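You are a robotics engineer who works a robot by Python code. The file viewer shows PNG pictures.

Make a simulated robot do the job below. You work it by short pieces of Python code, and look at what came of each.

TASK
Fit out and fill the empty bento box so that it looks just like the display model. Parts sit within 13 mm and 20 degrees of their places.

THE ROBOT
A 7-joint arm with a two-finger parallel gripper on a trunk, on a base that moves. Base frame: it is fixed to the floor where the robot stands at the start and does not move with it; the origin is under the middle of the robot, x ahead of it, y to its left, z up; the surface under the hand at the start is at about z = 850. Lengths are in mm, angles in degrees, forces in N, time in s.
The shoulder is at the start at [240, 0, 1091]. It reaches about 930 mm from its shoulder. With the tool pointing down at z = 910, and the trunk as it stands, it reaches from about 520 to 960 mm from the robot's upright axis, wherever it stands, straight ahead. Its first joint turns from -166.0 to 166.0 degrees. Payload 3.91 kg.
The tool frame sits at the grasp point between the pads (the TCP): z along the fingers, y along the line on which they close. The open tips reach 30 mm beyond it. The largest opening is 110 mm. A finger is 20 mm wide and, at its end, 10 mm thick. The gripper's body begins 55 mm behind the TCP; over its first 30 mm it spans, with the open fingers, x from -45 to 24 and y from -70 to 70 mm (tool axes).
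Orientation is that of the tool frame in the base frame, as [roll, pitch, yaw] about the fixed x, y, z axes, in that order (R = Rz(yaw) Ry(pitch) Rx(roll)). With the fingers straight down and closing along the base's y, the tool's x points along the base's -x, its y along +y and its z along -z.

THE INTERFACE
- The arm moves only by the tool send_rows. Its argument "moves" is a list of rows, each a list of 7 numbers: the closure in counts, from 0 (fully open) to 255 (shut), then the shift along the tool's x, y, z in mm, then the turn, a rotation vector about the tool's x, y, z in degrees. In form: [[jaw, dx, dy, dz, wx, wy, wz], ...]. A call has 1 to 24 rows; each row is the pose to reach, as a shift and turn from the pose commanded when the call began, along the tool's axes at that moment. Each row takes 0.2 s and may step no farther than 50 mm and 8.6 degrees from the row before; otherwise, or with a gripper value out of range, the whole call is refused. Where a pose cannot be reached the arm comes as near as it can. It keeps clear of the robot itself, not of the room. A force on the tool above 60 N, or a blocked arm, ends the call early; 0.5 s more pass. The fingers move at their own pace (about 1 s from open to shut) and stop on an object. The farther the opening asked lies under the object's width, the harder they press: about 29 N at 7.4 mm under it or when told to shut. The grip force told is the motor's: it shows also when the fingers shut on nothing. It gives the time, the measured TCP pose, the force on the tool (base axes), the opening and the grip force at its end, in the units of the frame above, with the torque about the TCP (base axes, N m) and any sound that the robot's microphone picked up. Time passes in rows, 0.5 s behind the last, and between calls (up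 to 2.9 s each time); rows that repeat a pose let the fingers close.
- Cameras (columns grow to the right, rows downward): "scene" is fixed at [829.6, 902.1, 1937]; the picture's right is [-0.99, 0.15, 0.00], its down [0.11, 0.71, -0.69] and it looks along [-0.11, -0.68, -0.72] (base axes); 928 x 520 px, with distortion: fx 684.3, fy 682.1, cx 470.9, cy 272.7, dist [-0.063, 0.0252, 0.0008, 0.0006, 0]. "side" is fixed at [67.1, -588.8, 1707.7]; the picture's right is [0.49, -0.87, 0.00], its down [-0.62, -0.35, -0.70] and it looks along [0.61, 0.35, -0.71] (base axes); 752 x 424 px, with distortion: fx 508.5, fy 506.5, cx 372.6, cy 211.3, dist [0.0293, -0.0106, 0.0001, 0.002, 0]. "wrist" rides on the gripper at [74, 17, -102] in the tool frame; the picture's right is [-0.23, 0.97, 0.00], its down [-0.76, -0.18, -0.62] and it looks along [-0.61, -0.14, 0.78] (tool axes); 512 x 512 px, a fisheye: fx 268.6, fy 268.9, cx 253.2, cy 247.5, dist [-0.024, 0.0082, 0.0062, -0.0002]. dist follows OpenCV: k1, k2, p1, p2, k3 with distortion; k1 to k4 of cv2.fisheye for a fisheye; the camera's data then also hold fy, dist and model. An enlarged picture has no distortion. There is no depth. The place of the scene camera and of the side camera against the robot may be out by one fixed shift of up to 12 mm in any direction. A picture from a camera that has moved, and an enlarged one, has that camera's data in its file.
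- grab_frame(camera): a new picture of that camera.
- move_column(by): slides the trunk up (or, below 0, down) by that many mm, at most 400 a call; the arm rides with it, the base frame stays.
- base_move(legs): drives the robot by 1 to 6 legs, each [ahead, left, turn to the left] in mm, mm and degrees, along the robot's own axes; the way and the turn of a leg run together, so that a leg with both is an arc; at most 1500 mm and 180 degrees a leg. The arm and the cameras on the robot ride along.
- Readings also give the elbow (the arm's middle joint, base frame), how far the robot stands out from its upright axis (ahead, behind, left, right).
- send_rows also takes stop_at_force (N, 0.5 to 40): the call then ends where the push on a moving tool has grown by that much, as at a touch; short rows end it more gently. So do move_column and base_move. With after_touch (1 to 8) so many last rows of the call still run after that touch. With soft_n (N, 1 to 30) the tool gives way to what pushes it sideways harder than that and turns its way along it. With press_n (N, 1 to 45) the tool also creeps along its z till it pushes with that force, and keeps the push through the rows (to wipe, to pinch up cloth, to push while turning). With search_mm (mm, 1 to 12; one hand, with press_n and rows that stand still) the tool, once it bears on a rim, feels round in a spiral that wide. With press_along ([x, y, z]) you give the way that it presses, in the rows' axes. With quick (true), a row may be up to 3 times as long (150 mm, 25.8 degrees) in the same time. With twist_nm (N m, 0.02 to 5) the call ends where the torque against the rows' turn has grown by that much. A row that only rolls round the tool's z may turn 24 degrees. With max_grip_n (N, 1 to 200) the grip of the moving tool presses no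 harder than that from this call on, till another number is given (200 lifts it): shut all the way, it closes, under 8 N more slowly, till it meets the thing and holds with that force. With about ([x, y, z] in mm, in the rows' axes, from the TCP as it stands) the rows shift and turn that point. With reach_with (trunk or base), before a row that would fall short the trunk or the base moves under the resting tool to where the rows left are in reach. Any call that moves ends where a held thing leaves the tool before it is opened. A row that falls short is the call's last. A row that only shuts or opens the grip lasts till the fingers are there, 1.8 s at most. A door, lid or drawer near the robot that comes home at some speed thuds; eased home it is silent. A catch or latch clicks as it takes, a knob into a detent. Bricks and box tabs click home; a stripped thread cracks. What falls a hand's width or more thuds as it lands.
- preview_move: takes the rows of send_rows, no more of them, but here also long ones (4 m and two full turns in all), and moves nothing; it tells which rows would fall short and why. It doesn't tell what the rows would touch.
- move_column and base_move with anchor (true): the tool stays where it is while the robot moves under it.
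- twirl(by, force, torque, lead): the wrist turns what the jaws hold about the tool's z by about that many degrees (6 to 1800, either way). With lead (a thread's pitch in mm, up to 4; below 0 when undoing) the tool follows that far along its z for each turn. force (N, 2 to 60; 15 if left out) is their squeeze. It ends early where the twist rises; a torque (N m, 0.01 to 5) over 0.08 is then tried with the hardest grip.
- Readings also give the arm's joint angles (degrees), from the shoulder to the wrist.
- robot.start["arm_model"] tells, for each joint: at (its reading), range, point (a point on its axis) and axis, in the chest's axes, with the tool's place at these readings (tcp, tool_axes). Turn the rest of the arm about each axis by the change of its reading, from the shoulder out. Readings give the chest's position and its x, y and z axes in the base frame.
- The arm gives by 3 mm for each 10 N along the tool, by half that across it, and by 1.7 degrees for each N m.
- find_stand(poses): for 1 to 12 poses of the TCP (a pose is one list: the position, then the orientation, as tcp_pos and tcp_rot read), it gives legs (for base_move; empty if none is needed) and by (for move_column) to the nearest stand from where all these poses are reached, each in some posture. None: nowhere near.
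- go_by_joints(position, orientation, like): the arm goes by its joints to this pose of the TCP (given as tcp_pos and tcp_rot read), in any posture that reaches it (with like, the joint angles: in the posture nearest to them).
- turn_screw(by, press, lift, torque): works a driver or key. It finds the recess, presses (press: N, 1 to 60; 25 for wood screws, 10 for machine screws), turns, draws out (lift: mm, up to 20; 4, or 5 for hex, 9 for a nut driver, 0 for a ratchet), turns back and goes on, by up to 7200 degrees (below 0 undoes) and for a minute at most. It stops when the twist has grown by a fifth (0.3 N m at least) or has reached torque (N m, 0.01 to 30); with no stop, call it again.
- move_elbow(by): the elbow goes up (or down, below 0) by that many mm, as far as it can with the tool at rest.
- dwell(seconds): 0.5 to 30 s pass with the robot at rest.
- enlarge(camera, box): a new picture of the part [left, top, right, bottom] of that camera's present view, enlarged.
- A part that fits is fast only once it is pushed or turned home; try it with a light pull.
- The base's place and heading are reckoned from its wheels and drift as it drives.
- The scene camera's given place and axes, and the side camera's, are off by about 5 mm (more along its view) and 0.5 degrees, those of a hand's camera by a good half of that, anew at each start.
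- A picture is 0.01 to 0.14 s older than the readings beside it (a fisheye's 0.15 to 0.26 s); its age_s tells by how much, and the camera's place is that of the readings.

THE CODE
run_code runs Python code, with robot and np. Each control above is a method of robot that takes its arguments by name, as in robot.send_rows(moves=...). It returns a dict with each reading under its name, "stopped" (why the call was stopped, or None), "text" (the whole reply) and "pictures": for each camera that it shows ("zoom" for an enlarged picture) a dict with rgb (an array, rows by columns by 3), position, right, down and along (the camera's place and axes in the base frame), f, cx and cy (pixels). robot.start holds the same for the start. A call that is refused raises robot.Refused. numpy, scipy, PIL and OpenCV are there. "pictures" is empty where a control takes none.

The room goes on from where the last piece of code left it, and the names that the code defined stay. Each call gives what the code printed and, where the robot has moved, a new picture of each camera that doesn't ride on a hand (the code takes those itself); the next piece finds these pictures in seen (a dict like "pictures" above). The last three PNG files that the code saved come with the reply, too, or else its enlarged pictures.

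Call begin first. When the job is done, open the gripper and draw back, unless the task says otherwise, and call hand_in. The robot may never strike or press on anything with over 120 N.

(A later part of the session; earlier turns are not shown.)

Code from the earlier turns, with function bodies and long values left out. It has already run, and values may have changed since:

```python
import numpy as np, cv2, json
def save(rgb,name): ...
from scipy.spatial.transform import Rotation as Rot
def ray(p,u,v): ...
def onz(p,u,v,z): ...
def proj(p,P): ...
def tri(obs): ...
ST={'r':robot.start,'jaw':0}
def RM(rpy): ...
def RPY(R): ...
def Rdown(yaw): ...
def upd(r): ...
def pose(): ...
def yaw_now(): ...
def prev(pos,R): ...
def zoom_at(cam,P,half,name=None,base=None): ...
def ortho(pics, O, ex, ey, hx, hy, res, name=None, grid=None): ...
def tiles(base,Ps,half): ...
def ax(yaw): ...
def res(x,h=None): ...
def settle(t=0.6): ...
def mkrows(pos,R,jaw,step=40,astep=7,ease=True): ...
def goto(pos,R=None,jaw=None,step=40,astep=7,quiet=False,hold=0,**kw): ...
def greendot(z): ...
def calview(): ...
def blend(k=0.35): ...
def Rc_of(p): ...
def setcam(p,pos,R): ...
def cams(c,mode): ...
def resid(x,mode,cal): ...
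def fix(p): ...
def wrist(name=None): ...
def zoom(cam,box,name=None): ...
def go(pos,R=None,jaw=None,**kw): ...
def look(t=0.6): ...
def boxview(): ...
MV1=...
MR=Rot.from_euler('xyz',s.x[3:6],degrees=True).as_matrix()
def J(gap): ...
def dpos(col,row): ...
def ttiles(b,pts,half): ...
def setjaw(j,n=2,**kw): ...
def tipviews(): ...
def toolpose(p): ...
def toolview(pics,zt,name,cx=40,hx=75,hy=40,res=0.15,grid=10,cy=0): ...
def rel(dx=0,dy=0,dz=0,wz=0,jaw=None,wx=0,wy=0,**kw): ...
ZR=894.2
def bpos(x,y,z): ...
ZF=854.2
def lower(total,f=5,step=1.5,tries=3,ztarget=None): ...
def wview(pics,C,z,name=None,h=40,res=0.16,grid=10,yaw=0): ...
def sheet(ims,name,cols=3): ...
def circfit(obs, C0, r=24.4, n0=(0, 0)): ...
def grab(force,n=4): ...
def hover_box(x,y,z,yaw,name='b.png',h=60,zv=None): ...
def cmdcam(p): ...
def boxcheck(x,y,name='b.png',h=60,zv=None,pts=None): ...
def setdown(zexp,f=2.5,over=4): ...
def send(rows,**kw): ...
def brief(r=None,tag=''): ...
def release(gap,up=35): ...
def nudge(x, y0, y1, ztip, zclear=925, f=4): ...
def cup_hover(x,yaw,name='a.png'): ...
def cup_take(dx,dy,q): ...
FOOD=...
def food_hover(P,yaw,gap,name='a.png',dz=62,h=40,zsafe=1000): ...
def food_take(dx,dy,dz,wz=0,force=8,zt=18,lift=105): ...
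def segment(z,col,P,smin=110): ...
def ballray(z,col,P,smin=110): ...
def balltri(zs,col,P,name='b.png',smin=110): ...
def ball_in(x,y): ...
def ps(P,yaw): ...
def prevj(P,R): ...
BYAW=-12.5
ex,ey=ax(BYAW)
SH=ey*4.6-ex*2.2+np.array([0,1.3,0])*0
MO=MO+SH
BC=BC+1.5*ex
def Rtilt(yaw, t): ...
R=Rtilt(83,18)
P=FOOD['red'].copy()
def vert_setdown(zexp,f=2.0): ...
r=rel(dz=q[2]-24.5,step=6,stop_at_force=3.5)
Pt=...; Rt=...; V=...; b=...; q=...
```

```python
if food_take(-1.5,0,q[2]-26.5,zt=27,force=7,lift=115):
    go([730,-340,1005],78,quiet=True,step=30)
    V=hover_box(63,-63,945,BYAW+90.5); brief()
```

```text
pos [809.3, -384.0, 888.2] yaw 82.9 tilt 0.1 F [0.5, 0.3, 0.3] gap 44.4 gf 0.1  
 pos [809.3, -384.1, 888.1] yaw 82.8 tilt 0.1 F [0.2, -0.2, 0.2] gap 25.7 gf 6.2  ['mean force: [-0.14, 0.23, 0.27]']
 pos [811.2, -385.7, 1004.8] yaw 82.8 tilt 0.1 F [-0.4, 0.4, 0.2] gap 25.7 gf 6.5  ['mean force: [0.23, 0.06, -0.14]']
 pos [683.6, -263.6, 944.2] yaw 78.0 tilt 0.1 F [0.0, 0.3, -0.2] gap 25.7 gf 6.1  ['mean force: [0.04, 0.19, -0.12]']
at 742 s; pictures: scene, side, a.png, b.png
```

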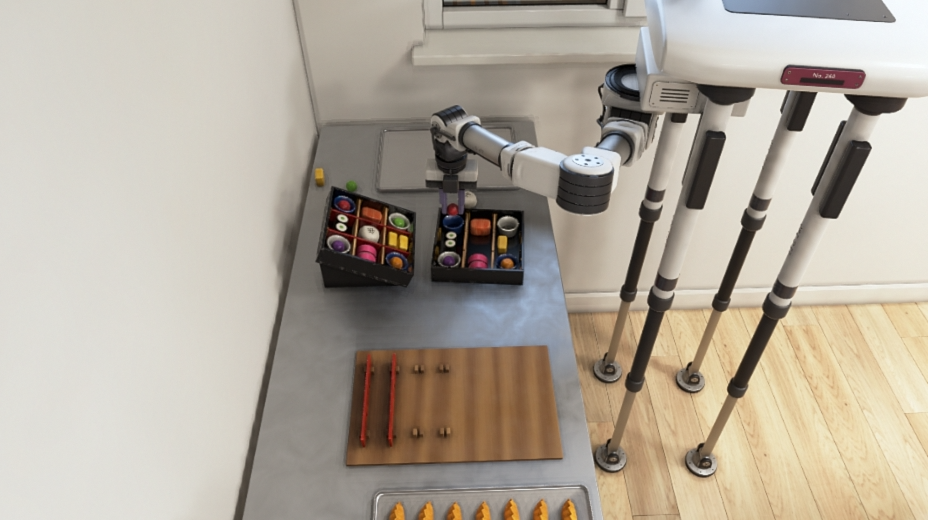

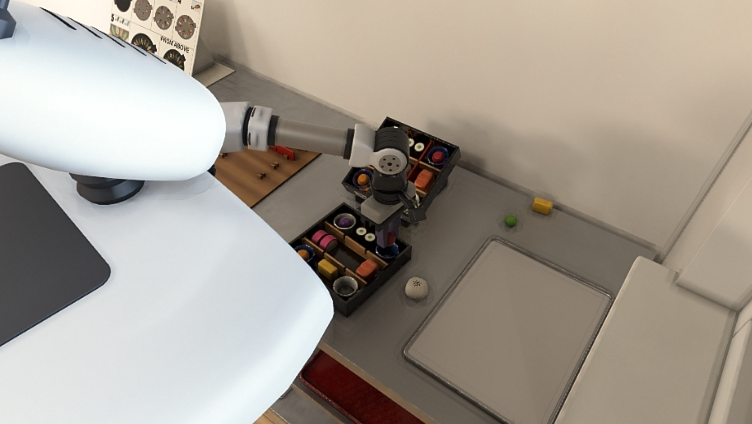

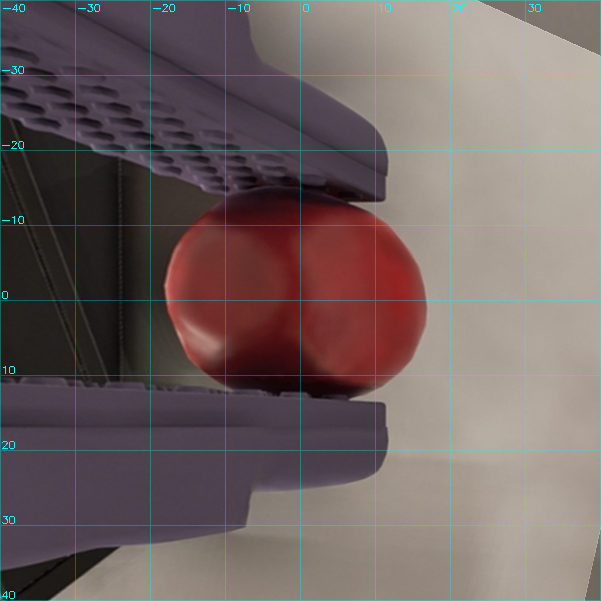

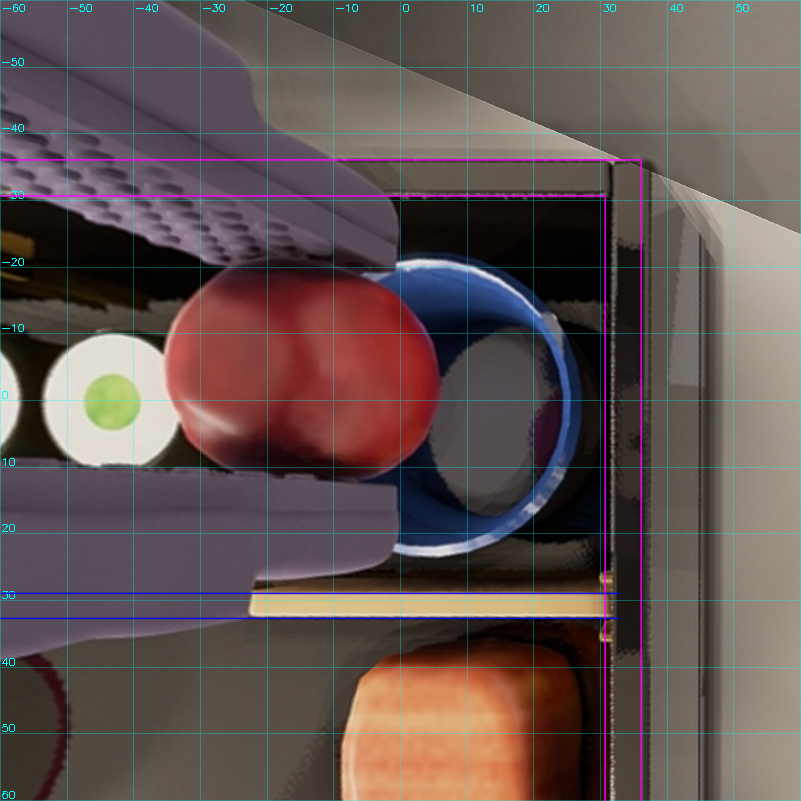

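```python
ball_in(62.8,-62.6)
rel(dz=-55,quiet=True)
R=Rtilt(2,22); P=FOOD['egg2'].copy(); P[2]=862
print(R[:,2]*100, prevj(P-R[:,2]*24,R))
go([760,-440,1020],10,jaw=J(58),quiet=True)
go(P-R[:,2]*150,R,step=30,quiet=True); look()
go(P-R[:,2]*80,R,step=15,stop_at_force=5)
b=look(); Pt,Rt=toolpose(b); q=Rt.T@(P-Pt); print(q)
z=zoom_at('wrist',P,70,base=b)
wview([b,z],FOOD['egg2'],875,'a.png',h=45,res=0.15)
zoom_at('scene',[990,-507,930],45,'c.png')
```

```text
REBASED pos [681.5, -261.9, 914.9] yaw 78.0 tilt 0.1 F [-0.2, 0.0, 0.2] gap 25.7 gf 7.0 STOP stopped in row 10: the force on the tool changed by as much as was ask 
 pos [681.5, -261.9, 914.9] yaw 78.0 tilt 0.1 F [0.4, -0.1, 0.0] gap 25.7 gf 6.4  ['mean force: [0.09, 0.02, 0.2]']
 pos [681.5, -261.9, 914.9] yaw 78.0 tilt 0.1 F [0.0, -0.1, 0.0] gap 31.8 gf 0.1  ['mean force: [0.04, -0.03, -0.19]']
[ 37.4   1.3 -92.7] every row is in reach
 pos [963.1, -506.9, 936.9] yaw 1.7 tilt 21.8 F [-0.1, -0.3, -0.1] gap 58.7 gf 0.0  
[-0.2 -1.  81.1]
at 764 s; pictures: scene, side, b.png, a.png, c.png
```

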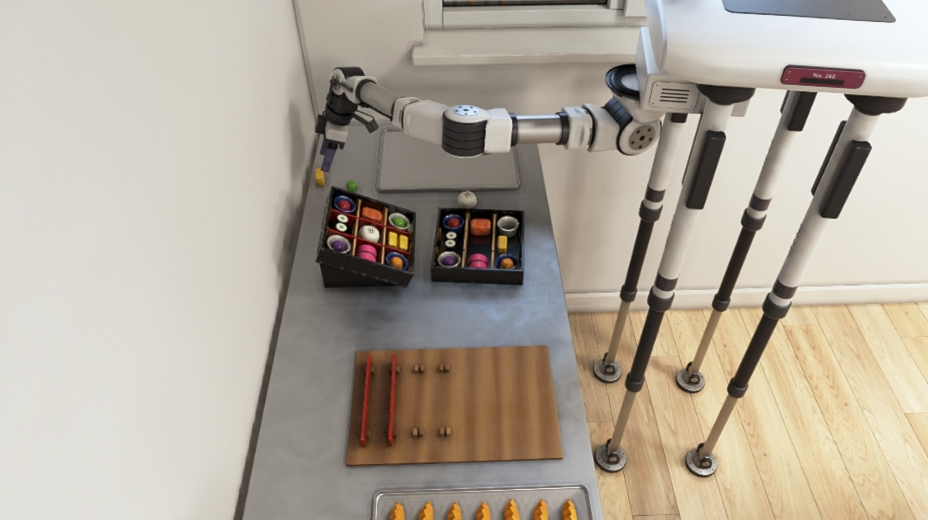

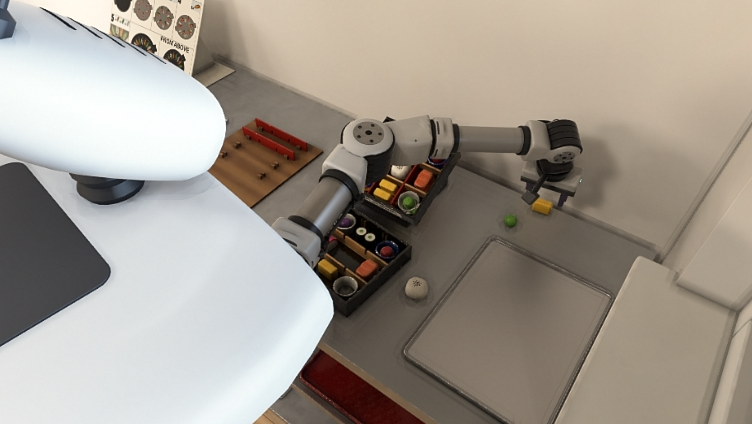

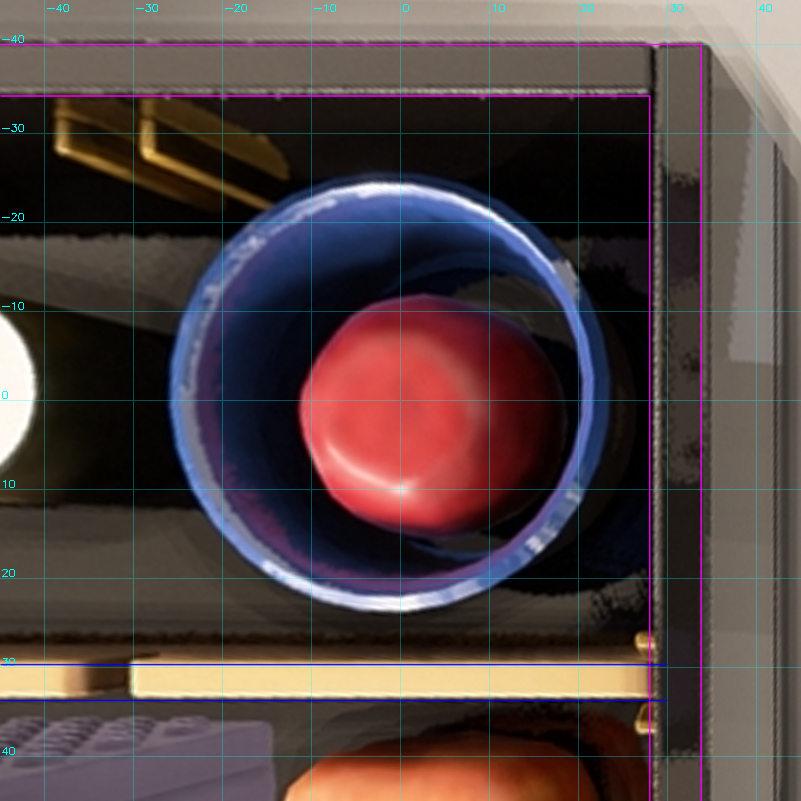

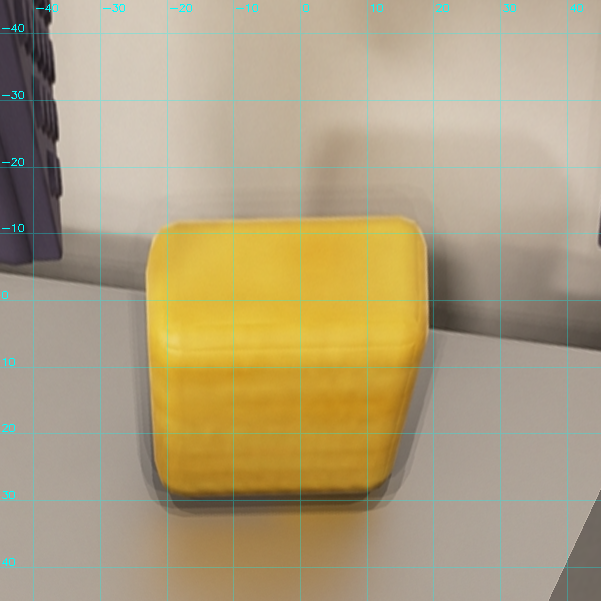

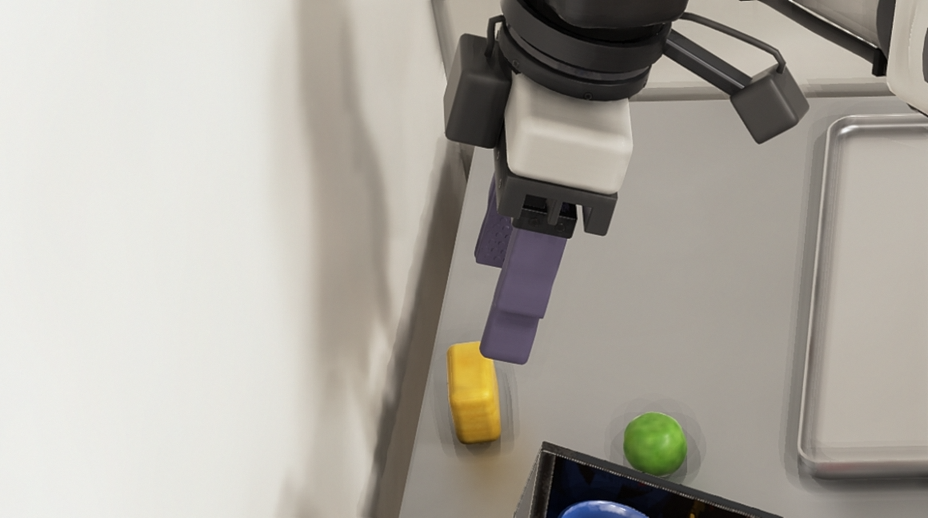

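```python
P=np.array([996.7,-505.1,862.]); q=Rt.T@(P-Pt); print(q)
rel(q[0],q[1],0,quiet=True)
r=rel(dz=q[2]-24.5,step=6,stop_at_force=3.5)
if not r['stopped']:
    grab(8); zg=ST['cmd'][0][2]
    p,R=ST['cmd']; go(p+[-3,0,15],step=5,quiet=True); go(p+[-25,0,55],step=10,quiet=True)
    STG=np.array([790,-388,862.]); Pg=STG-R[:,2]*24.5
    go([900,-480,zg+75],step=20,quiet=True)
    go([Pg[0],Pg[1],zg+75],step=20,quiet=True)
    b=look(); save(b['rgb'],'b.png')
    zoom_at('side',[780,-380,930],60,'c.png'); brief()
```

```text
[-2.2  0.9 81.9]
 pos [987.8, -506.0, 884.5] yaw 1.8 tilt 21.8 F [0.2, 0.9, 0.5] gap 58.7 gf 0.1  
 pos [987.8, -506.9, 884.3] yaw 1.9 tilt 21.9 F [0.6, -0.8, 0.1] gap 41.7 gf 8.5  ['mean force: [0.1, -0.1, -0.13]']
 pos [781.5, -389.1, 956.7] yaw 1.8 tilt 21.8 F [0.9, 0.7, -0.7] gap 41.7 gf 8.7  ['mean force: [0.42, -0.06, -0.62]']
at 778 s; pictures: scene, side, b.png, c.png
```

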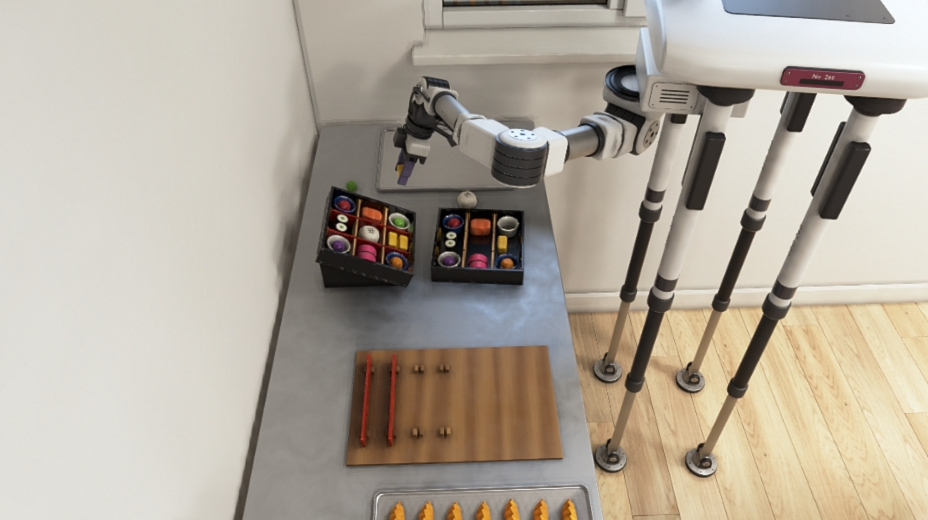

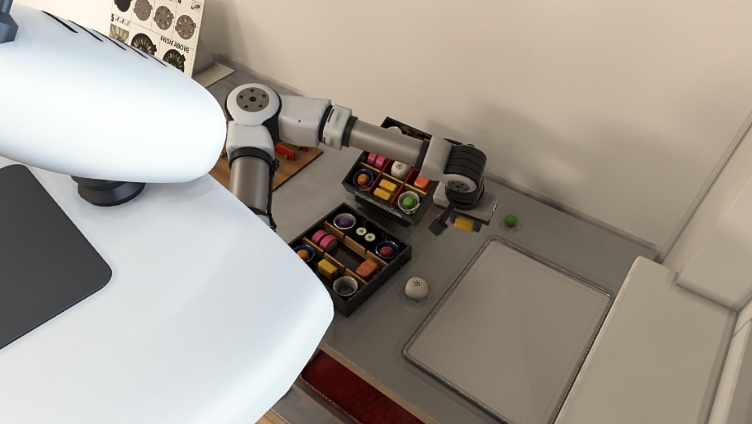

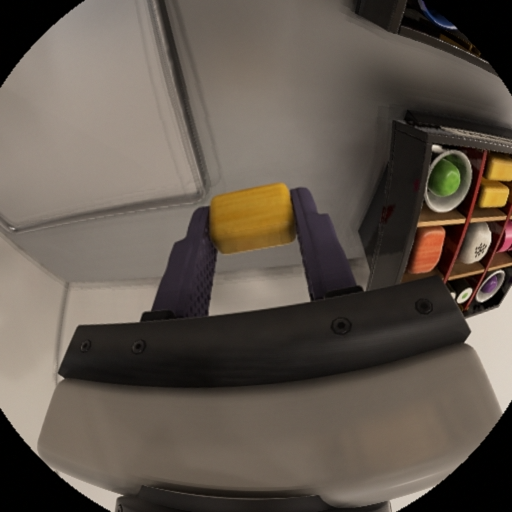

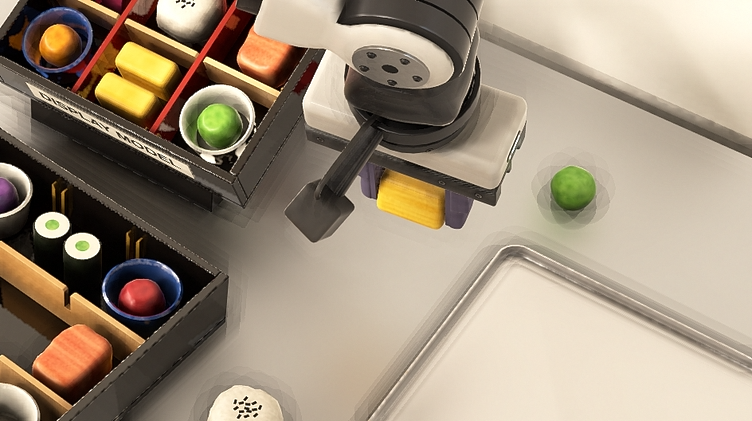

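```python
STG=np.array([790,-382,862.]); Pg=STG-R[:,2]*24.5
go([Pg[0],Pg[1],zg+60],quiet=True)
vert_setdown(zg)
setjaw(J(52),3); rel(dz=-60,step=10,quiet=True)
go([780,-385,975],2,quiet=True)
go([790,-382,937],2,jaw=J(56))
P=np.array([790,-382,875.])
b=look(); Pt,Rt=toolpose(b); q=Rt.T@(P-Pt); print(q)
V=[b]+ttiles(b,[q],70); toolview(V,q[2],'a.png',cx=0,hx=40,hy=40,res=40/300.)
```

```text
REBASED pos [780.3, -381.5, 884.5] yaw 1.8 tilt 21.8 F [0.2, 0.0, -0.3] gap 41.7 gf 8.0 STOP stopped in row 10: the force on the tool changed by as much as was ask 
down at 884.6 expected 884.0981481161922 True
 pos [787.1, -383.9, 937.1] yaw 1.8 tilt 0.4 F [0.1, 0.3, 0.2] gap 55.8 gf 0.1  
[-0.9  3.5 61.6]
at 790 s; pictures: scene, side, a.png
```

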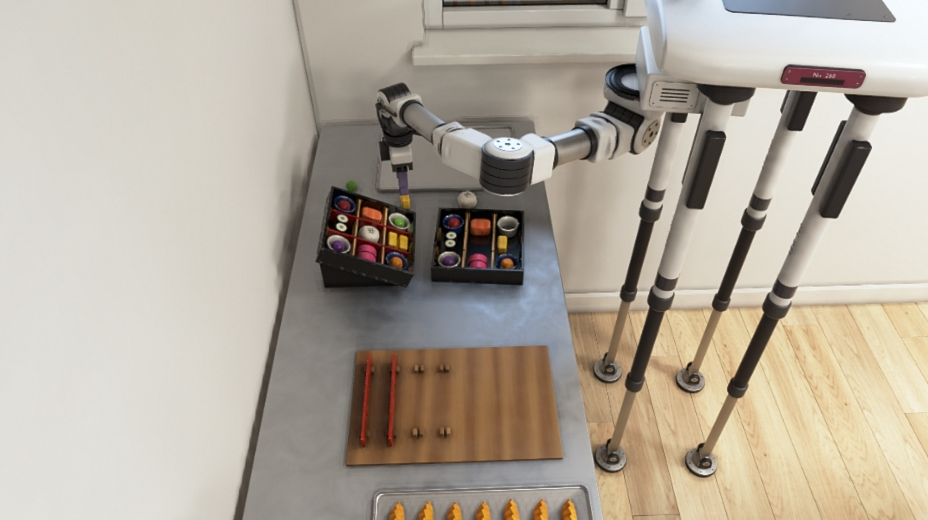

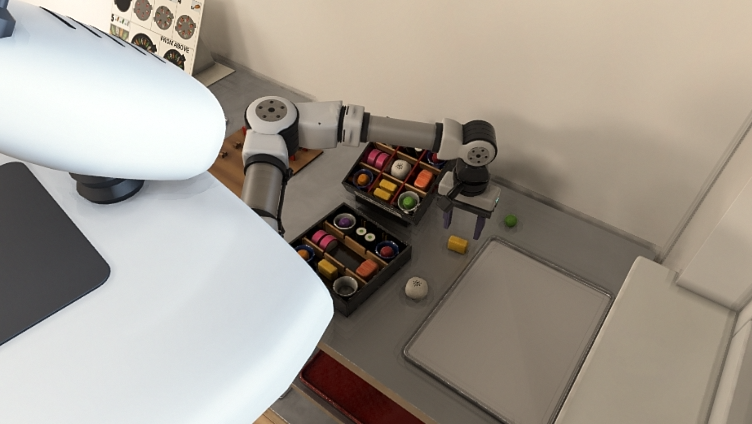

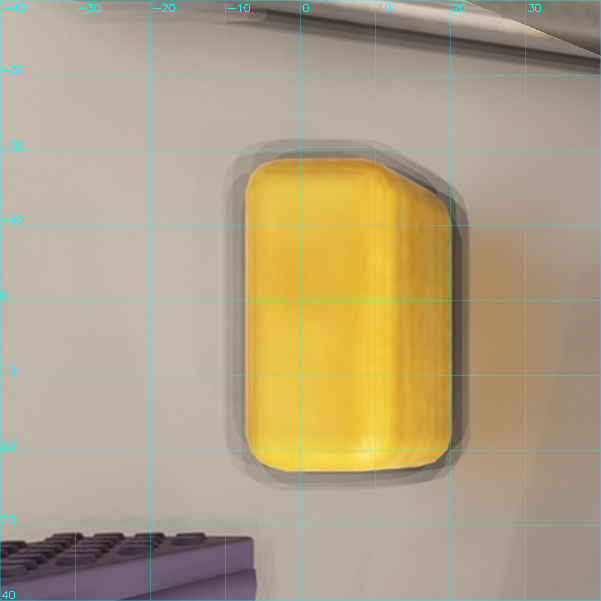

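```python
if food_take(2.3,2.0,q[2]-15,wz=0,zt=15,force=8,lift=115):
    go([700,-320,1005],-5,quiet=True,step=30)
    V=hover_box(-76,0,950,BYAW+0.5); brief()
```

```text
pos [786.5, -380.6, 890.4] yaw 1.8 tilt 0.3 F [0.1, 0.2, 0.8] gap 55.8 gf 0.0  
 pos [786.6, -380.6, 890.3] yaw 1.8 tilt 0.3 F [0.4, 0.6, -0.5] gap 41.4 gf 8.0  ['mean force: [0.54, 0.02, 0.17]']
 pos [785.7, -380.3, 1005.8] yaw 1.8 tilt 0.3 F [-1.0, -0.2, -0.5] gap 41.4 gf 8.0  ['mean force: [-0.05, 0.33, -0.33]']
 pos [561.1, -170.4, 950.7] yaw -11.8 tilt 0.3 F [-0.2, 0.4, -1.1] gap 41.2 gf 8.4  ['mean force: [0.33, -0.15, -0.51]']
at 806 s; pictures: scene, side, a.png, b.png
```

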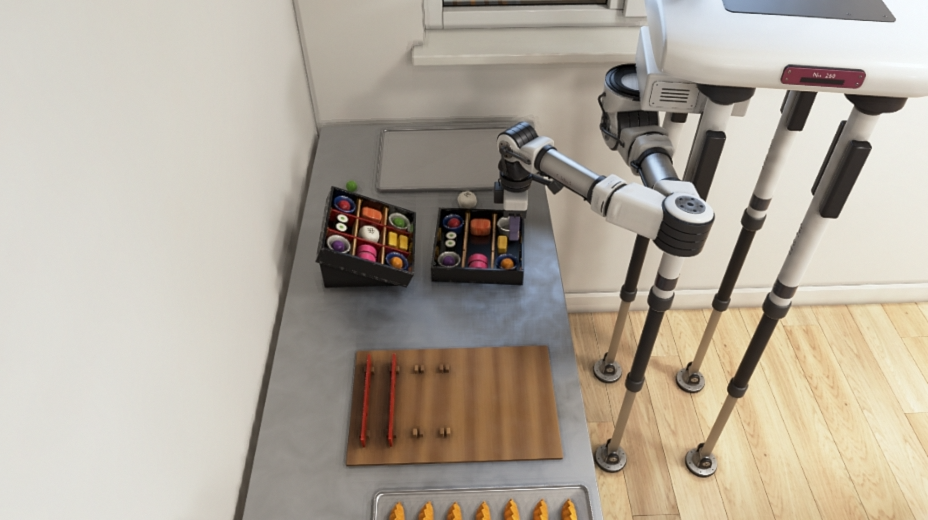

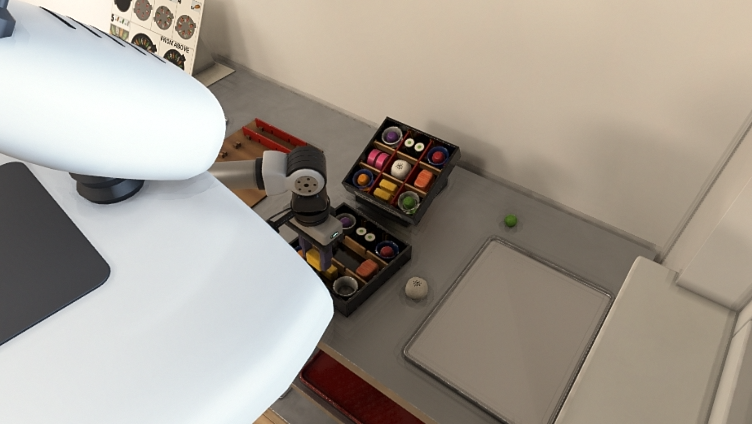

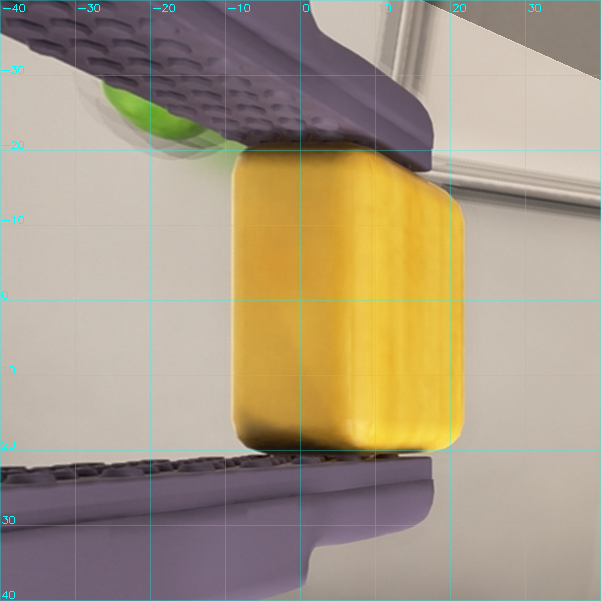

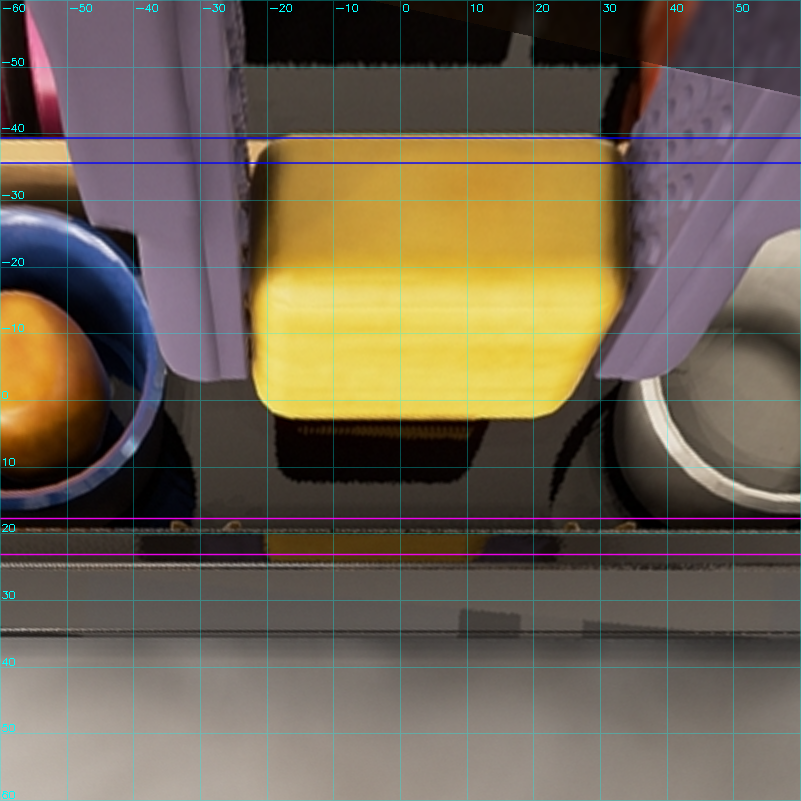

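```python
go(bpos(-76.4,-1.1,950),quiet=True)
r=setdown(896.3)
if abs(pose()[0][2]-896.3)<3:
    release(47,up=50)
    rel(dz=-30,jaw=J(70),quiet=True)
    V=boxcheck(-63,0,'b.png',h=45,zv=ZF+26,pts=[bpos(-63,0,ZF+30)])
    rel(dz=-25,quiet=True)
    q=food_hover([640,-358,880],BYAW+0.5,60)
    zR=ST['V']
    A1=wview(zR,[640,-358],880,h=30,res=0.12,yaw=BYAW)
    A2=ortho(MV1[:-1],(MO-SH+[0,0,5.8])+MR@np.array([0,0,-6]),-MR[:,1],-MR[:,0],30,30,0.12,grid=10)
    sheet([A1,A2],'c.png',cols=2)
```

```text
REBASED pos [560.1, -172.6, 897.3] yaw -11.8 tilt 0.3 F [-0.1, 1.3, -0.1] gap 41.2 gf 8.3 STOP stopped in row 13: the force on the tool changed by as much as was ask 
setdown z 897.3 expected 896.3 [0.01, 0.14, 0.44] True
 pos [560.0, -173.1, 897.4] yaw -11.8 tilt 0.3 F [0.6, -0.1, -0.1] gap 47.4 gf 0.1  ['mean force: [0.05, -0.09, 0.21]']
 pos [641.5, -357.7, 941.2] yaw -11.7 tilt 0.1 F [0.8, 0.2, -0.8] gap 60.2 gf 0.1  
in tool [ 0.8  1.7 61.7] tool z 941.6998436539727
at 825 s; pictures: scene, side, b.png, a.png, c.png
```

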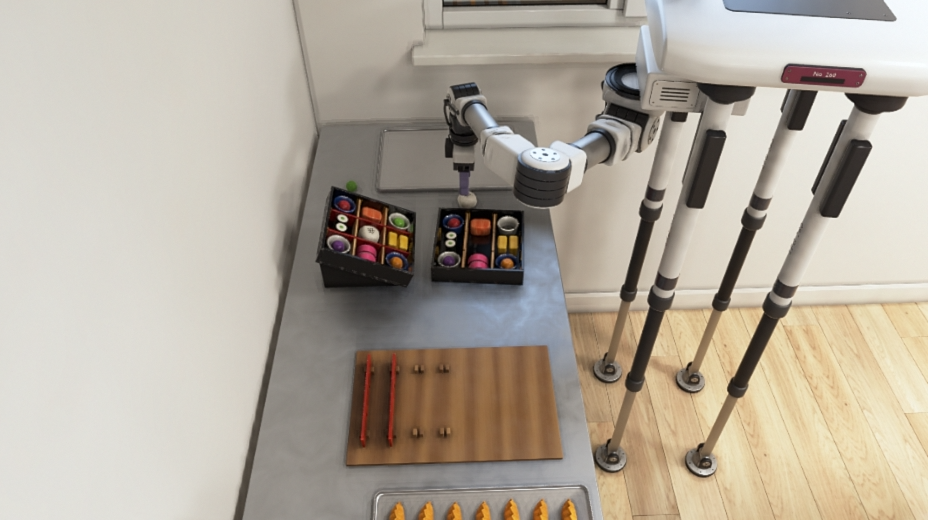

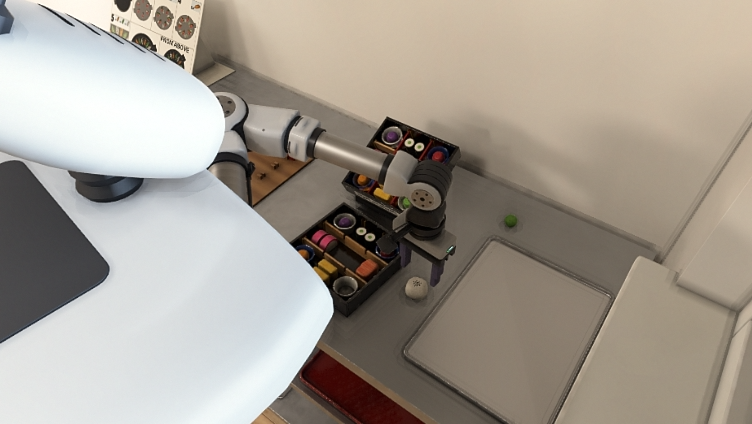

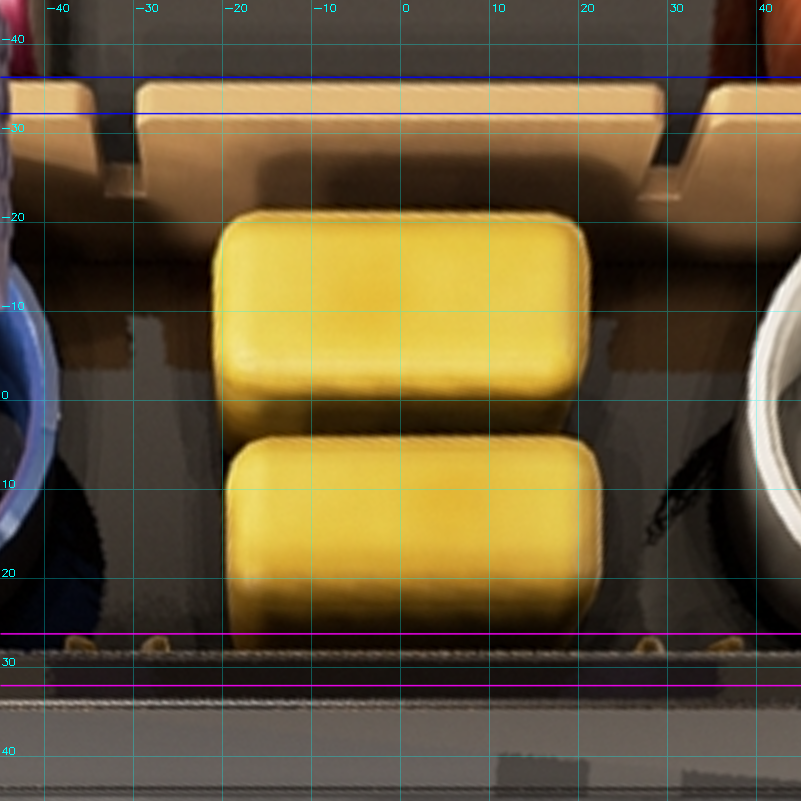

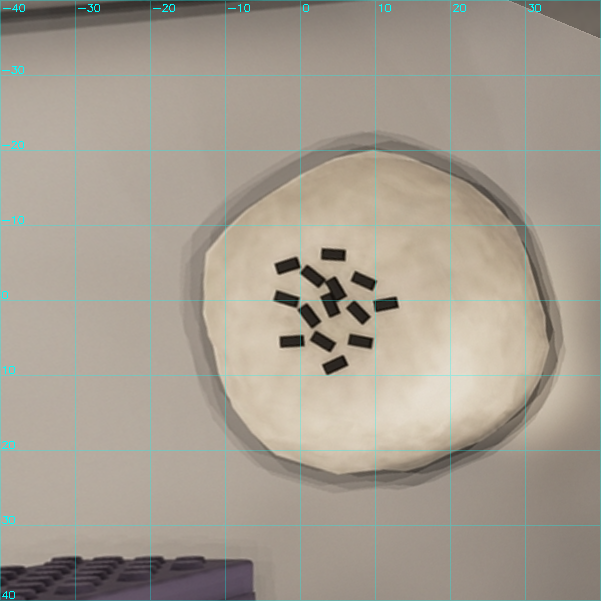

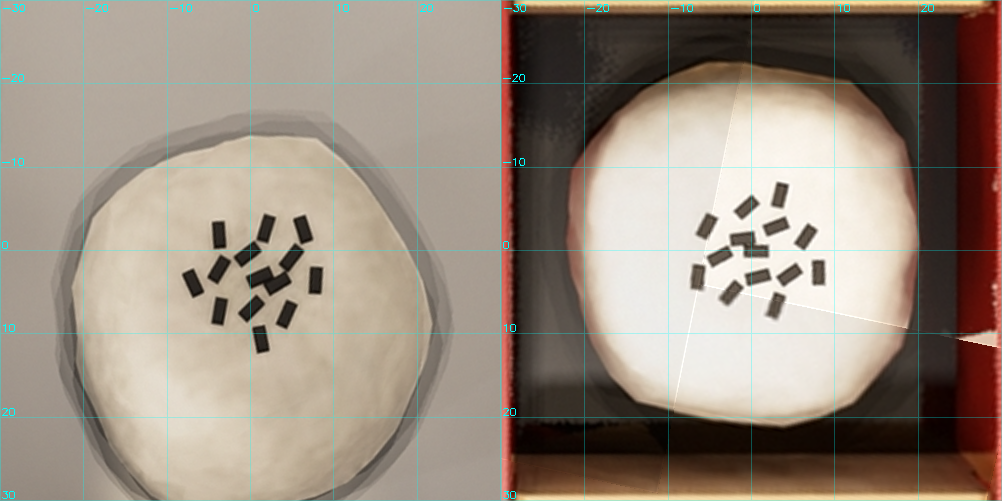

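```python
P=np.array([640,-358,880.5])-3.1*ex-1.2*ey
go(P+[0,0,62],BYAW+180.5-160.7,jaw=J(60))
b=look(); Pt,Rt=toolpose(b); q=Rt.T@(P-Pt); print(q)
V=[b]+ttiles(b,[q],70); im=toolview(V,q[2],'c.png',cx=0,hx=40,hy=40,res=40/300.)
g=ortho(V,Pt+Rt@np.array([0,0,q[2]]),Rt[:,0],Rt[:,1],15,15,0.1).max(2)<70; vv,uu=np.nonzero(g); c=(uu.mean()*0.1-15,vv.mean()*0.1-15); print('seeds',c,len(uu))
if np.hypot(*c)<5 and food_take(c[0],c[1],q[2]-7,zt=7,force=8,lift=115):
    V=hover_box(-0.8,0,950,BYAW+180.5); brief()
```

```text
pos [636.2, -359.1, 942.2] yaw 7.1 tilt 0.2 F [0.6, -0.3, 0.6] gap 60.2 gf 0.0  
[-0.   0.5 62.3]
seeds (np.float64(-0.7710372857395296), np.float64(3.2747481887259227)) 5659
 pos [637.1, -354.8, 886.1] yaw 7.0 tilt 0.2 F [0.2, 0.3, -0.6] gap 60.2 gf 0.1  
 pos [637.0, -354.9, 886.1] yaw 7.0 tilt 0.2 F [1.2, 0.5, 0.7] gap 43.0 gf 7.7  ['mean force: [-0.16, 0.26, -0.25]']
 pos [637.9, -355.6, 1002.3] yaw 7.0 tilt 0.2 F [0.5, 0.5, -0.4] gap 43.0 gf 6.9  ['mean force: [0.2, 0.08, -0.46]']
 pos [634.4, -188.5, 950.2] yaw 167.8 tilt 0.1 F [0.7, -0.2, -0.5] gap 43.0 gf 7.8  ['mean force: [-0.34, -0.12, -0.11]']
at 845 s; pictures: scene, side, c.png, a.png, b.png
```

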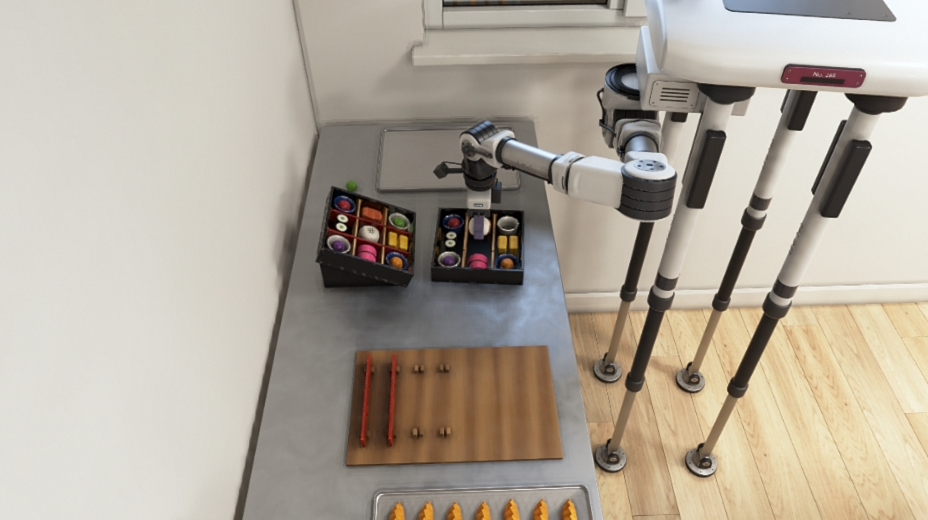

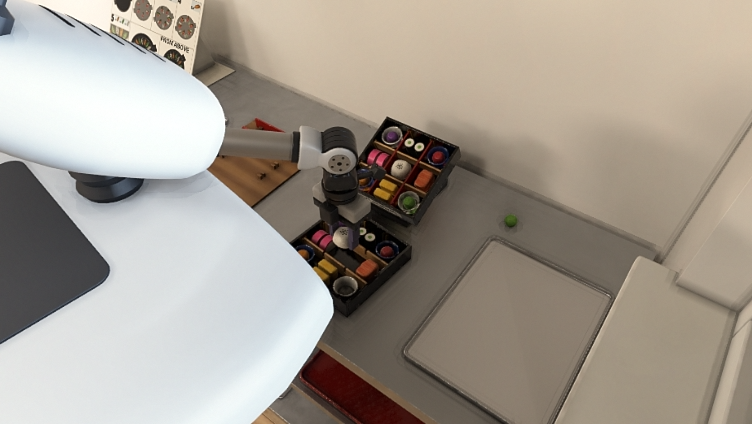

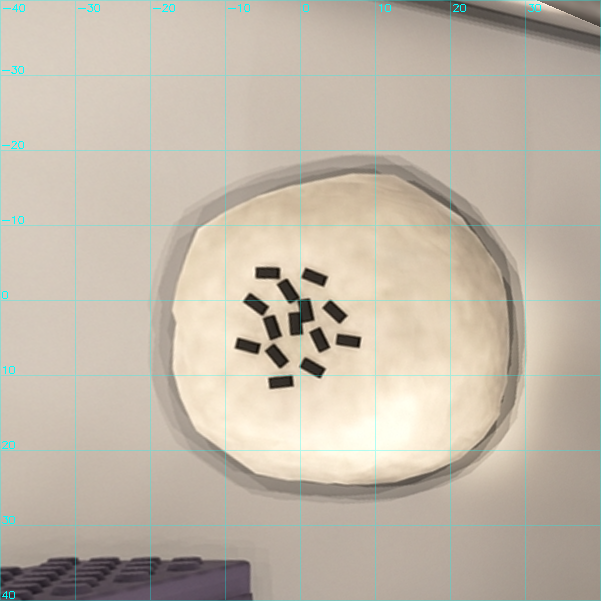

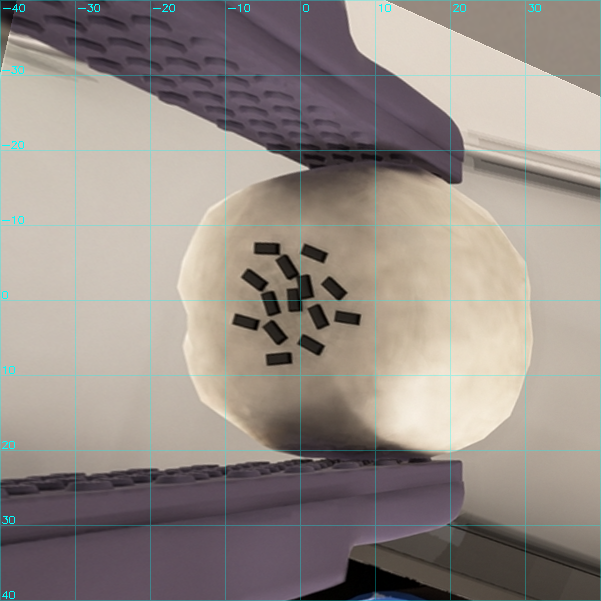

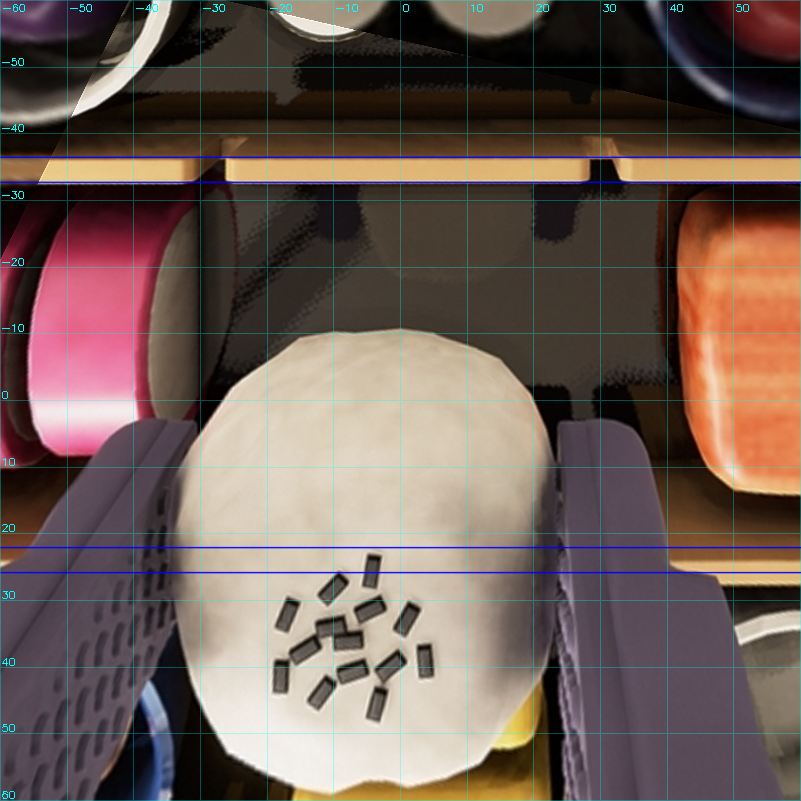

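```python
go(bpos(0.2,0,950),quiet=True)
r=setdown(892.3)
if abs(pose()[0][2]-892.3)<3:
    release(48.5,up=55)
    rel(dz=-30,dx=-25,jaw=J(70),quiet=True)
    V=boxcheck(0,0,'b.png',h=50,zv=ZF+30,pts=[bpos(0,0,ZF+30)])
    rel(dz=-35,quiet=True)
    go([740,-380,1030],90,jaw=J(44),quiet=True)
    P=FOOD['green'].copy(); P[2]=862.5
    q=food_hover(P,80,44,dz=72,zsafe=1020)
```

```text
REBASED pos [635.6, -187.7, 892.7] yaw 167.8 tilt 0.1 F [0.1, -1.4, -0.3] gap 43.0 gf 7.4 STOP stopped in row 11: the force on the tool changed by as much as was ask 
setdown z 892.7 expected 892.3 [0.31, 0.09, -0.26] True
 pos [635.6, -187.6, 892.7] yaw 167.8 tilt 0.1 F [-1.2, 0.0, 0.0] gap 48.6 gf 0.0  ['mean force: [0.15, 0.1, 0.08]']
 pos [915.2, -458.5, 934.0] yaw 80.2 tilt 0.2 F [-0.6, -0.7, 0.4] gap 45.3 gf 0.2  
in tool [ 0.1  2.3 71.9] tool z 934.3870731252875
at 867 s; pictures: scene, side, b.png, a.png
```

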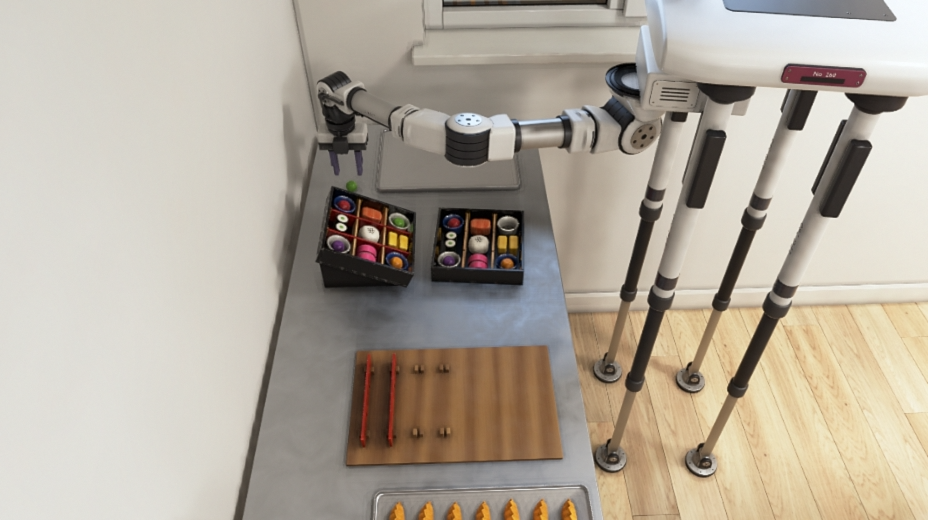

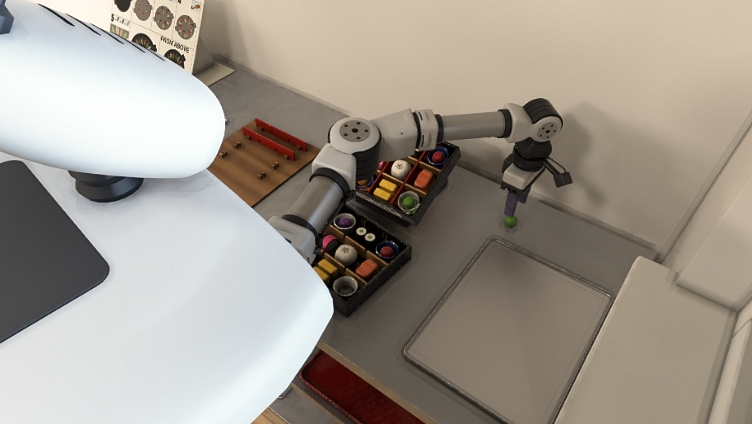

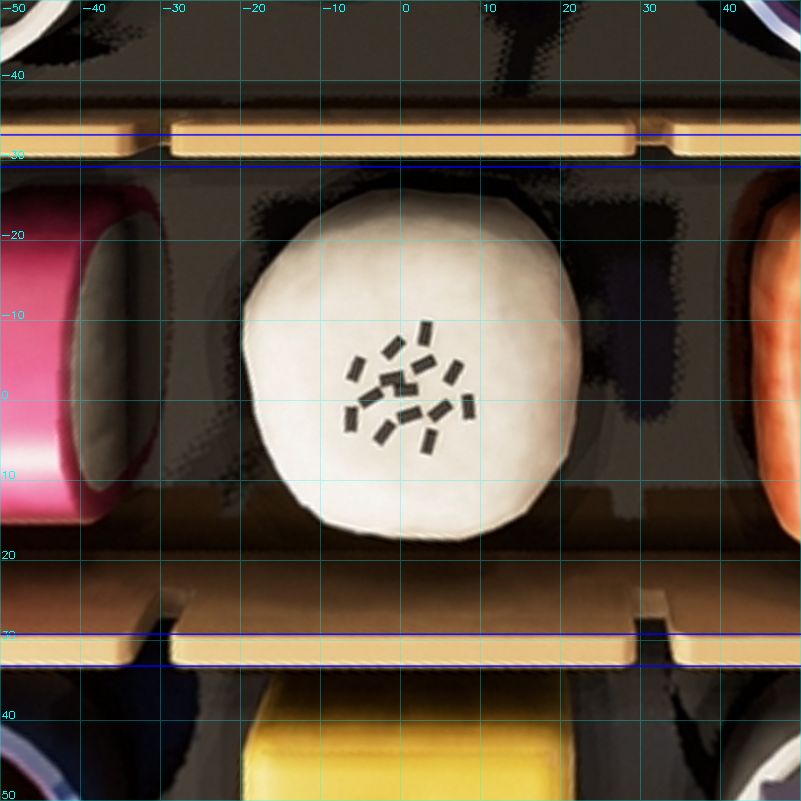

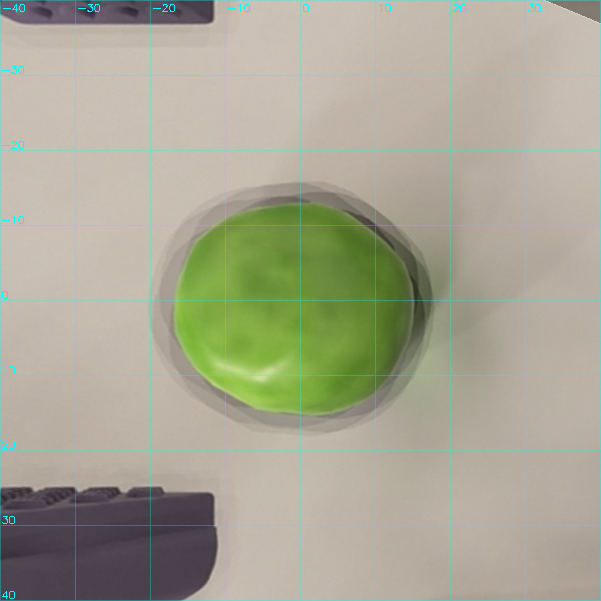

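```python
rel(-0.8,1.1,0,quiet=True)
r=rel(dz=q[2]-24,step=8,stop_at_force=3.5)
if not r['stopped']:
    grab(7); zg=ST['cmd'][0][2]
    rel(dz=-30,step=8,quiet=True); rel(dz=-40,quiet=True)
    go([800,-420,zg+70],step=25,quiet=True); go([680,-372,zg+70],step=25,quiet=True)
    vert_setdown(zg)
    setjaw(J(44),3); rel(dz=-60,step=10,quiet=True); rel(dz=-110,quiet=True)
    go([666,-321,1060],20,jaw=0)
    r=upd(robot.base_move(legs=[[0,0,15],[-60,190,0]])); print(r['text'])
    settle(1.0); ST['cmd']=pose()
    go([650,-190,1050],BYAW+0.5)
    b=look(); V=[b]+tiles(b,[bpos(a*55,c*55,ZR) for a in(-1,1) for c in (-1,1)],65)
    ortho(V,BC,-ey,-ex,115,115,0.23,'a.png',grid=20)
```

```text
pos [914.2, -457.4, 886.1] yaw 80.2 tilt 0.1 F [-0.1, -0.6, 0.4] gap 48.3 gf 0.0  
 pos [914.2, -457.4, 886.1] yaw 80.2 tilt 0.1 F [-0.9, 0.5, 0.3] gap 26.4 gf 6.3  ['mean force: [0.2, -0.05, 0.23]']
REBASED pos [679.2, -372.4, 886.1] yaw 80.2 tilt 0.1 F [0.0, 0.5, 0.2] gap 26.4 gf 6.8 STOP stopped in row 10: the force on the tool changed by as much as was ask 
down at 886.6 expected 886.462412275049 True
 pos [665.8, -320.7, 1060.1] yaw 20.2 tilt 0.1 F [-0.4, -0.1, 0.2] gap 110.0 gf 0.1  
clock: 896.1
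tcp_pos: [620.8, 18.3, 1059.0]
tcp_rot: [180.0, -0.1, -145.4]
force: [-0.5, 0.5, -0.2]
torque: [-0.03, 0.0, -0.01]
finger_gap: 110.0
grip_force: 0.0
joint angles: [-68.6, 100.2, 71.3, 124.2, 70.7, 99.3, 85.8]
elbow: [414.7, 306.2, 1195.7]
trunk travel left (down, up): [-635.0, 47.0]
robot x, y, heading: [12.8, -4.3, -0.8]
stands out: [663.0, 340.0, 382.0, 340.0]
chest position: [150.4, -6.1, 1119.8]
chest axes: [[0.9999, -0.0126, 0.0001], [0.0126, 0.9999, -0.0003], [-0.0001, 0.0003, 1.0]]
 pos [650.3, -190.8, 1052.7] yaw -12.0 tilt 0.2 F [0.3, -1.1, 0.0] gap 110.0 gf 0.0
at 900 s; pictures: scene, side, a.png
```

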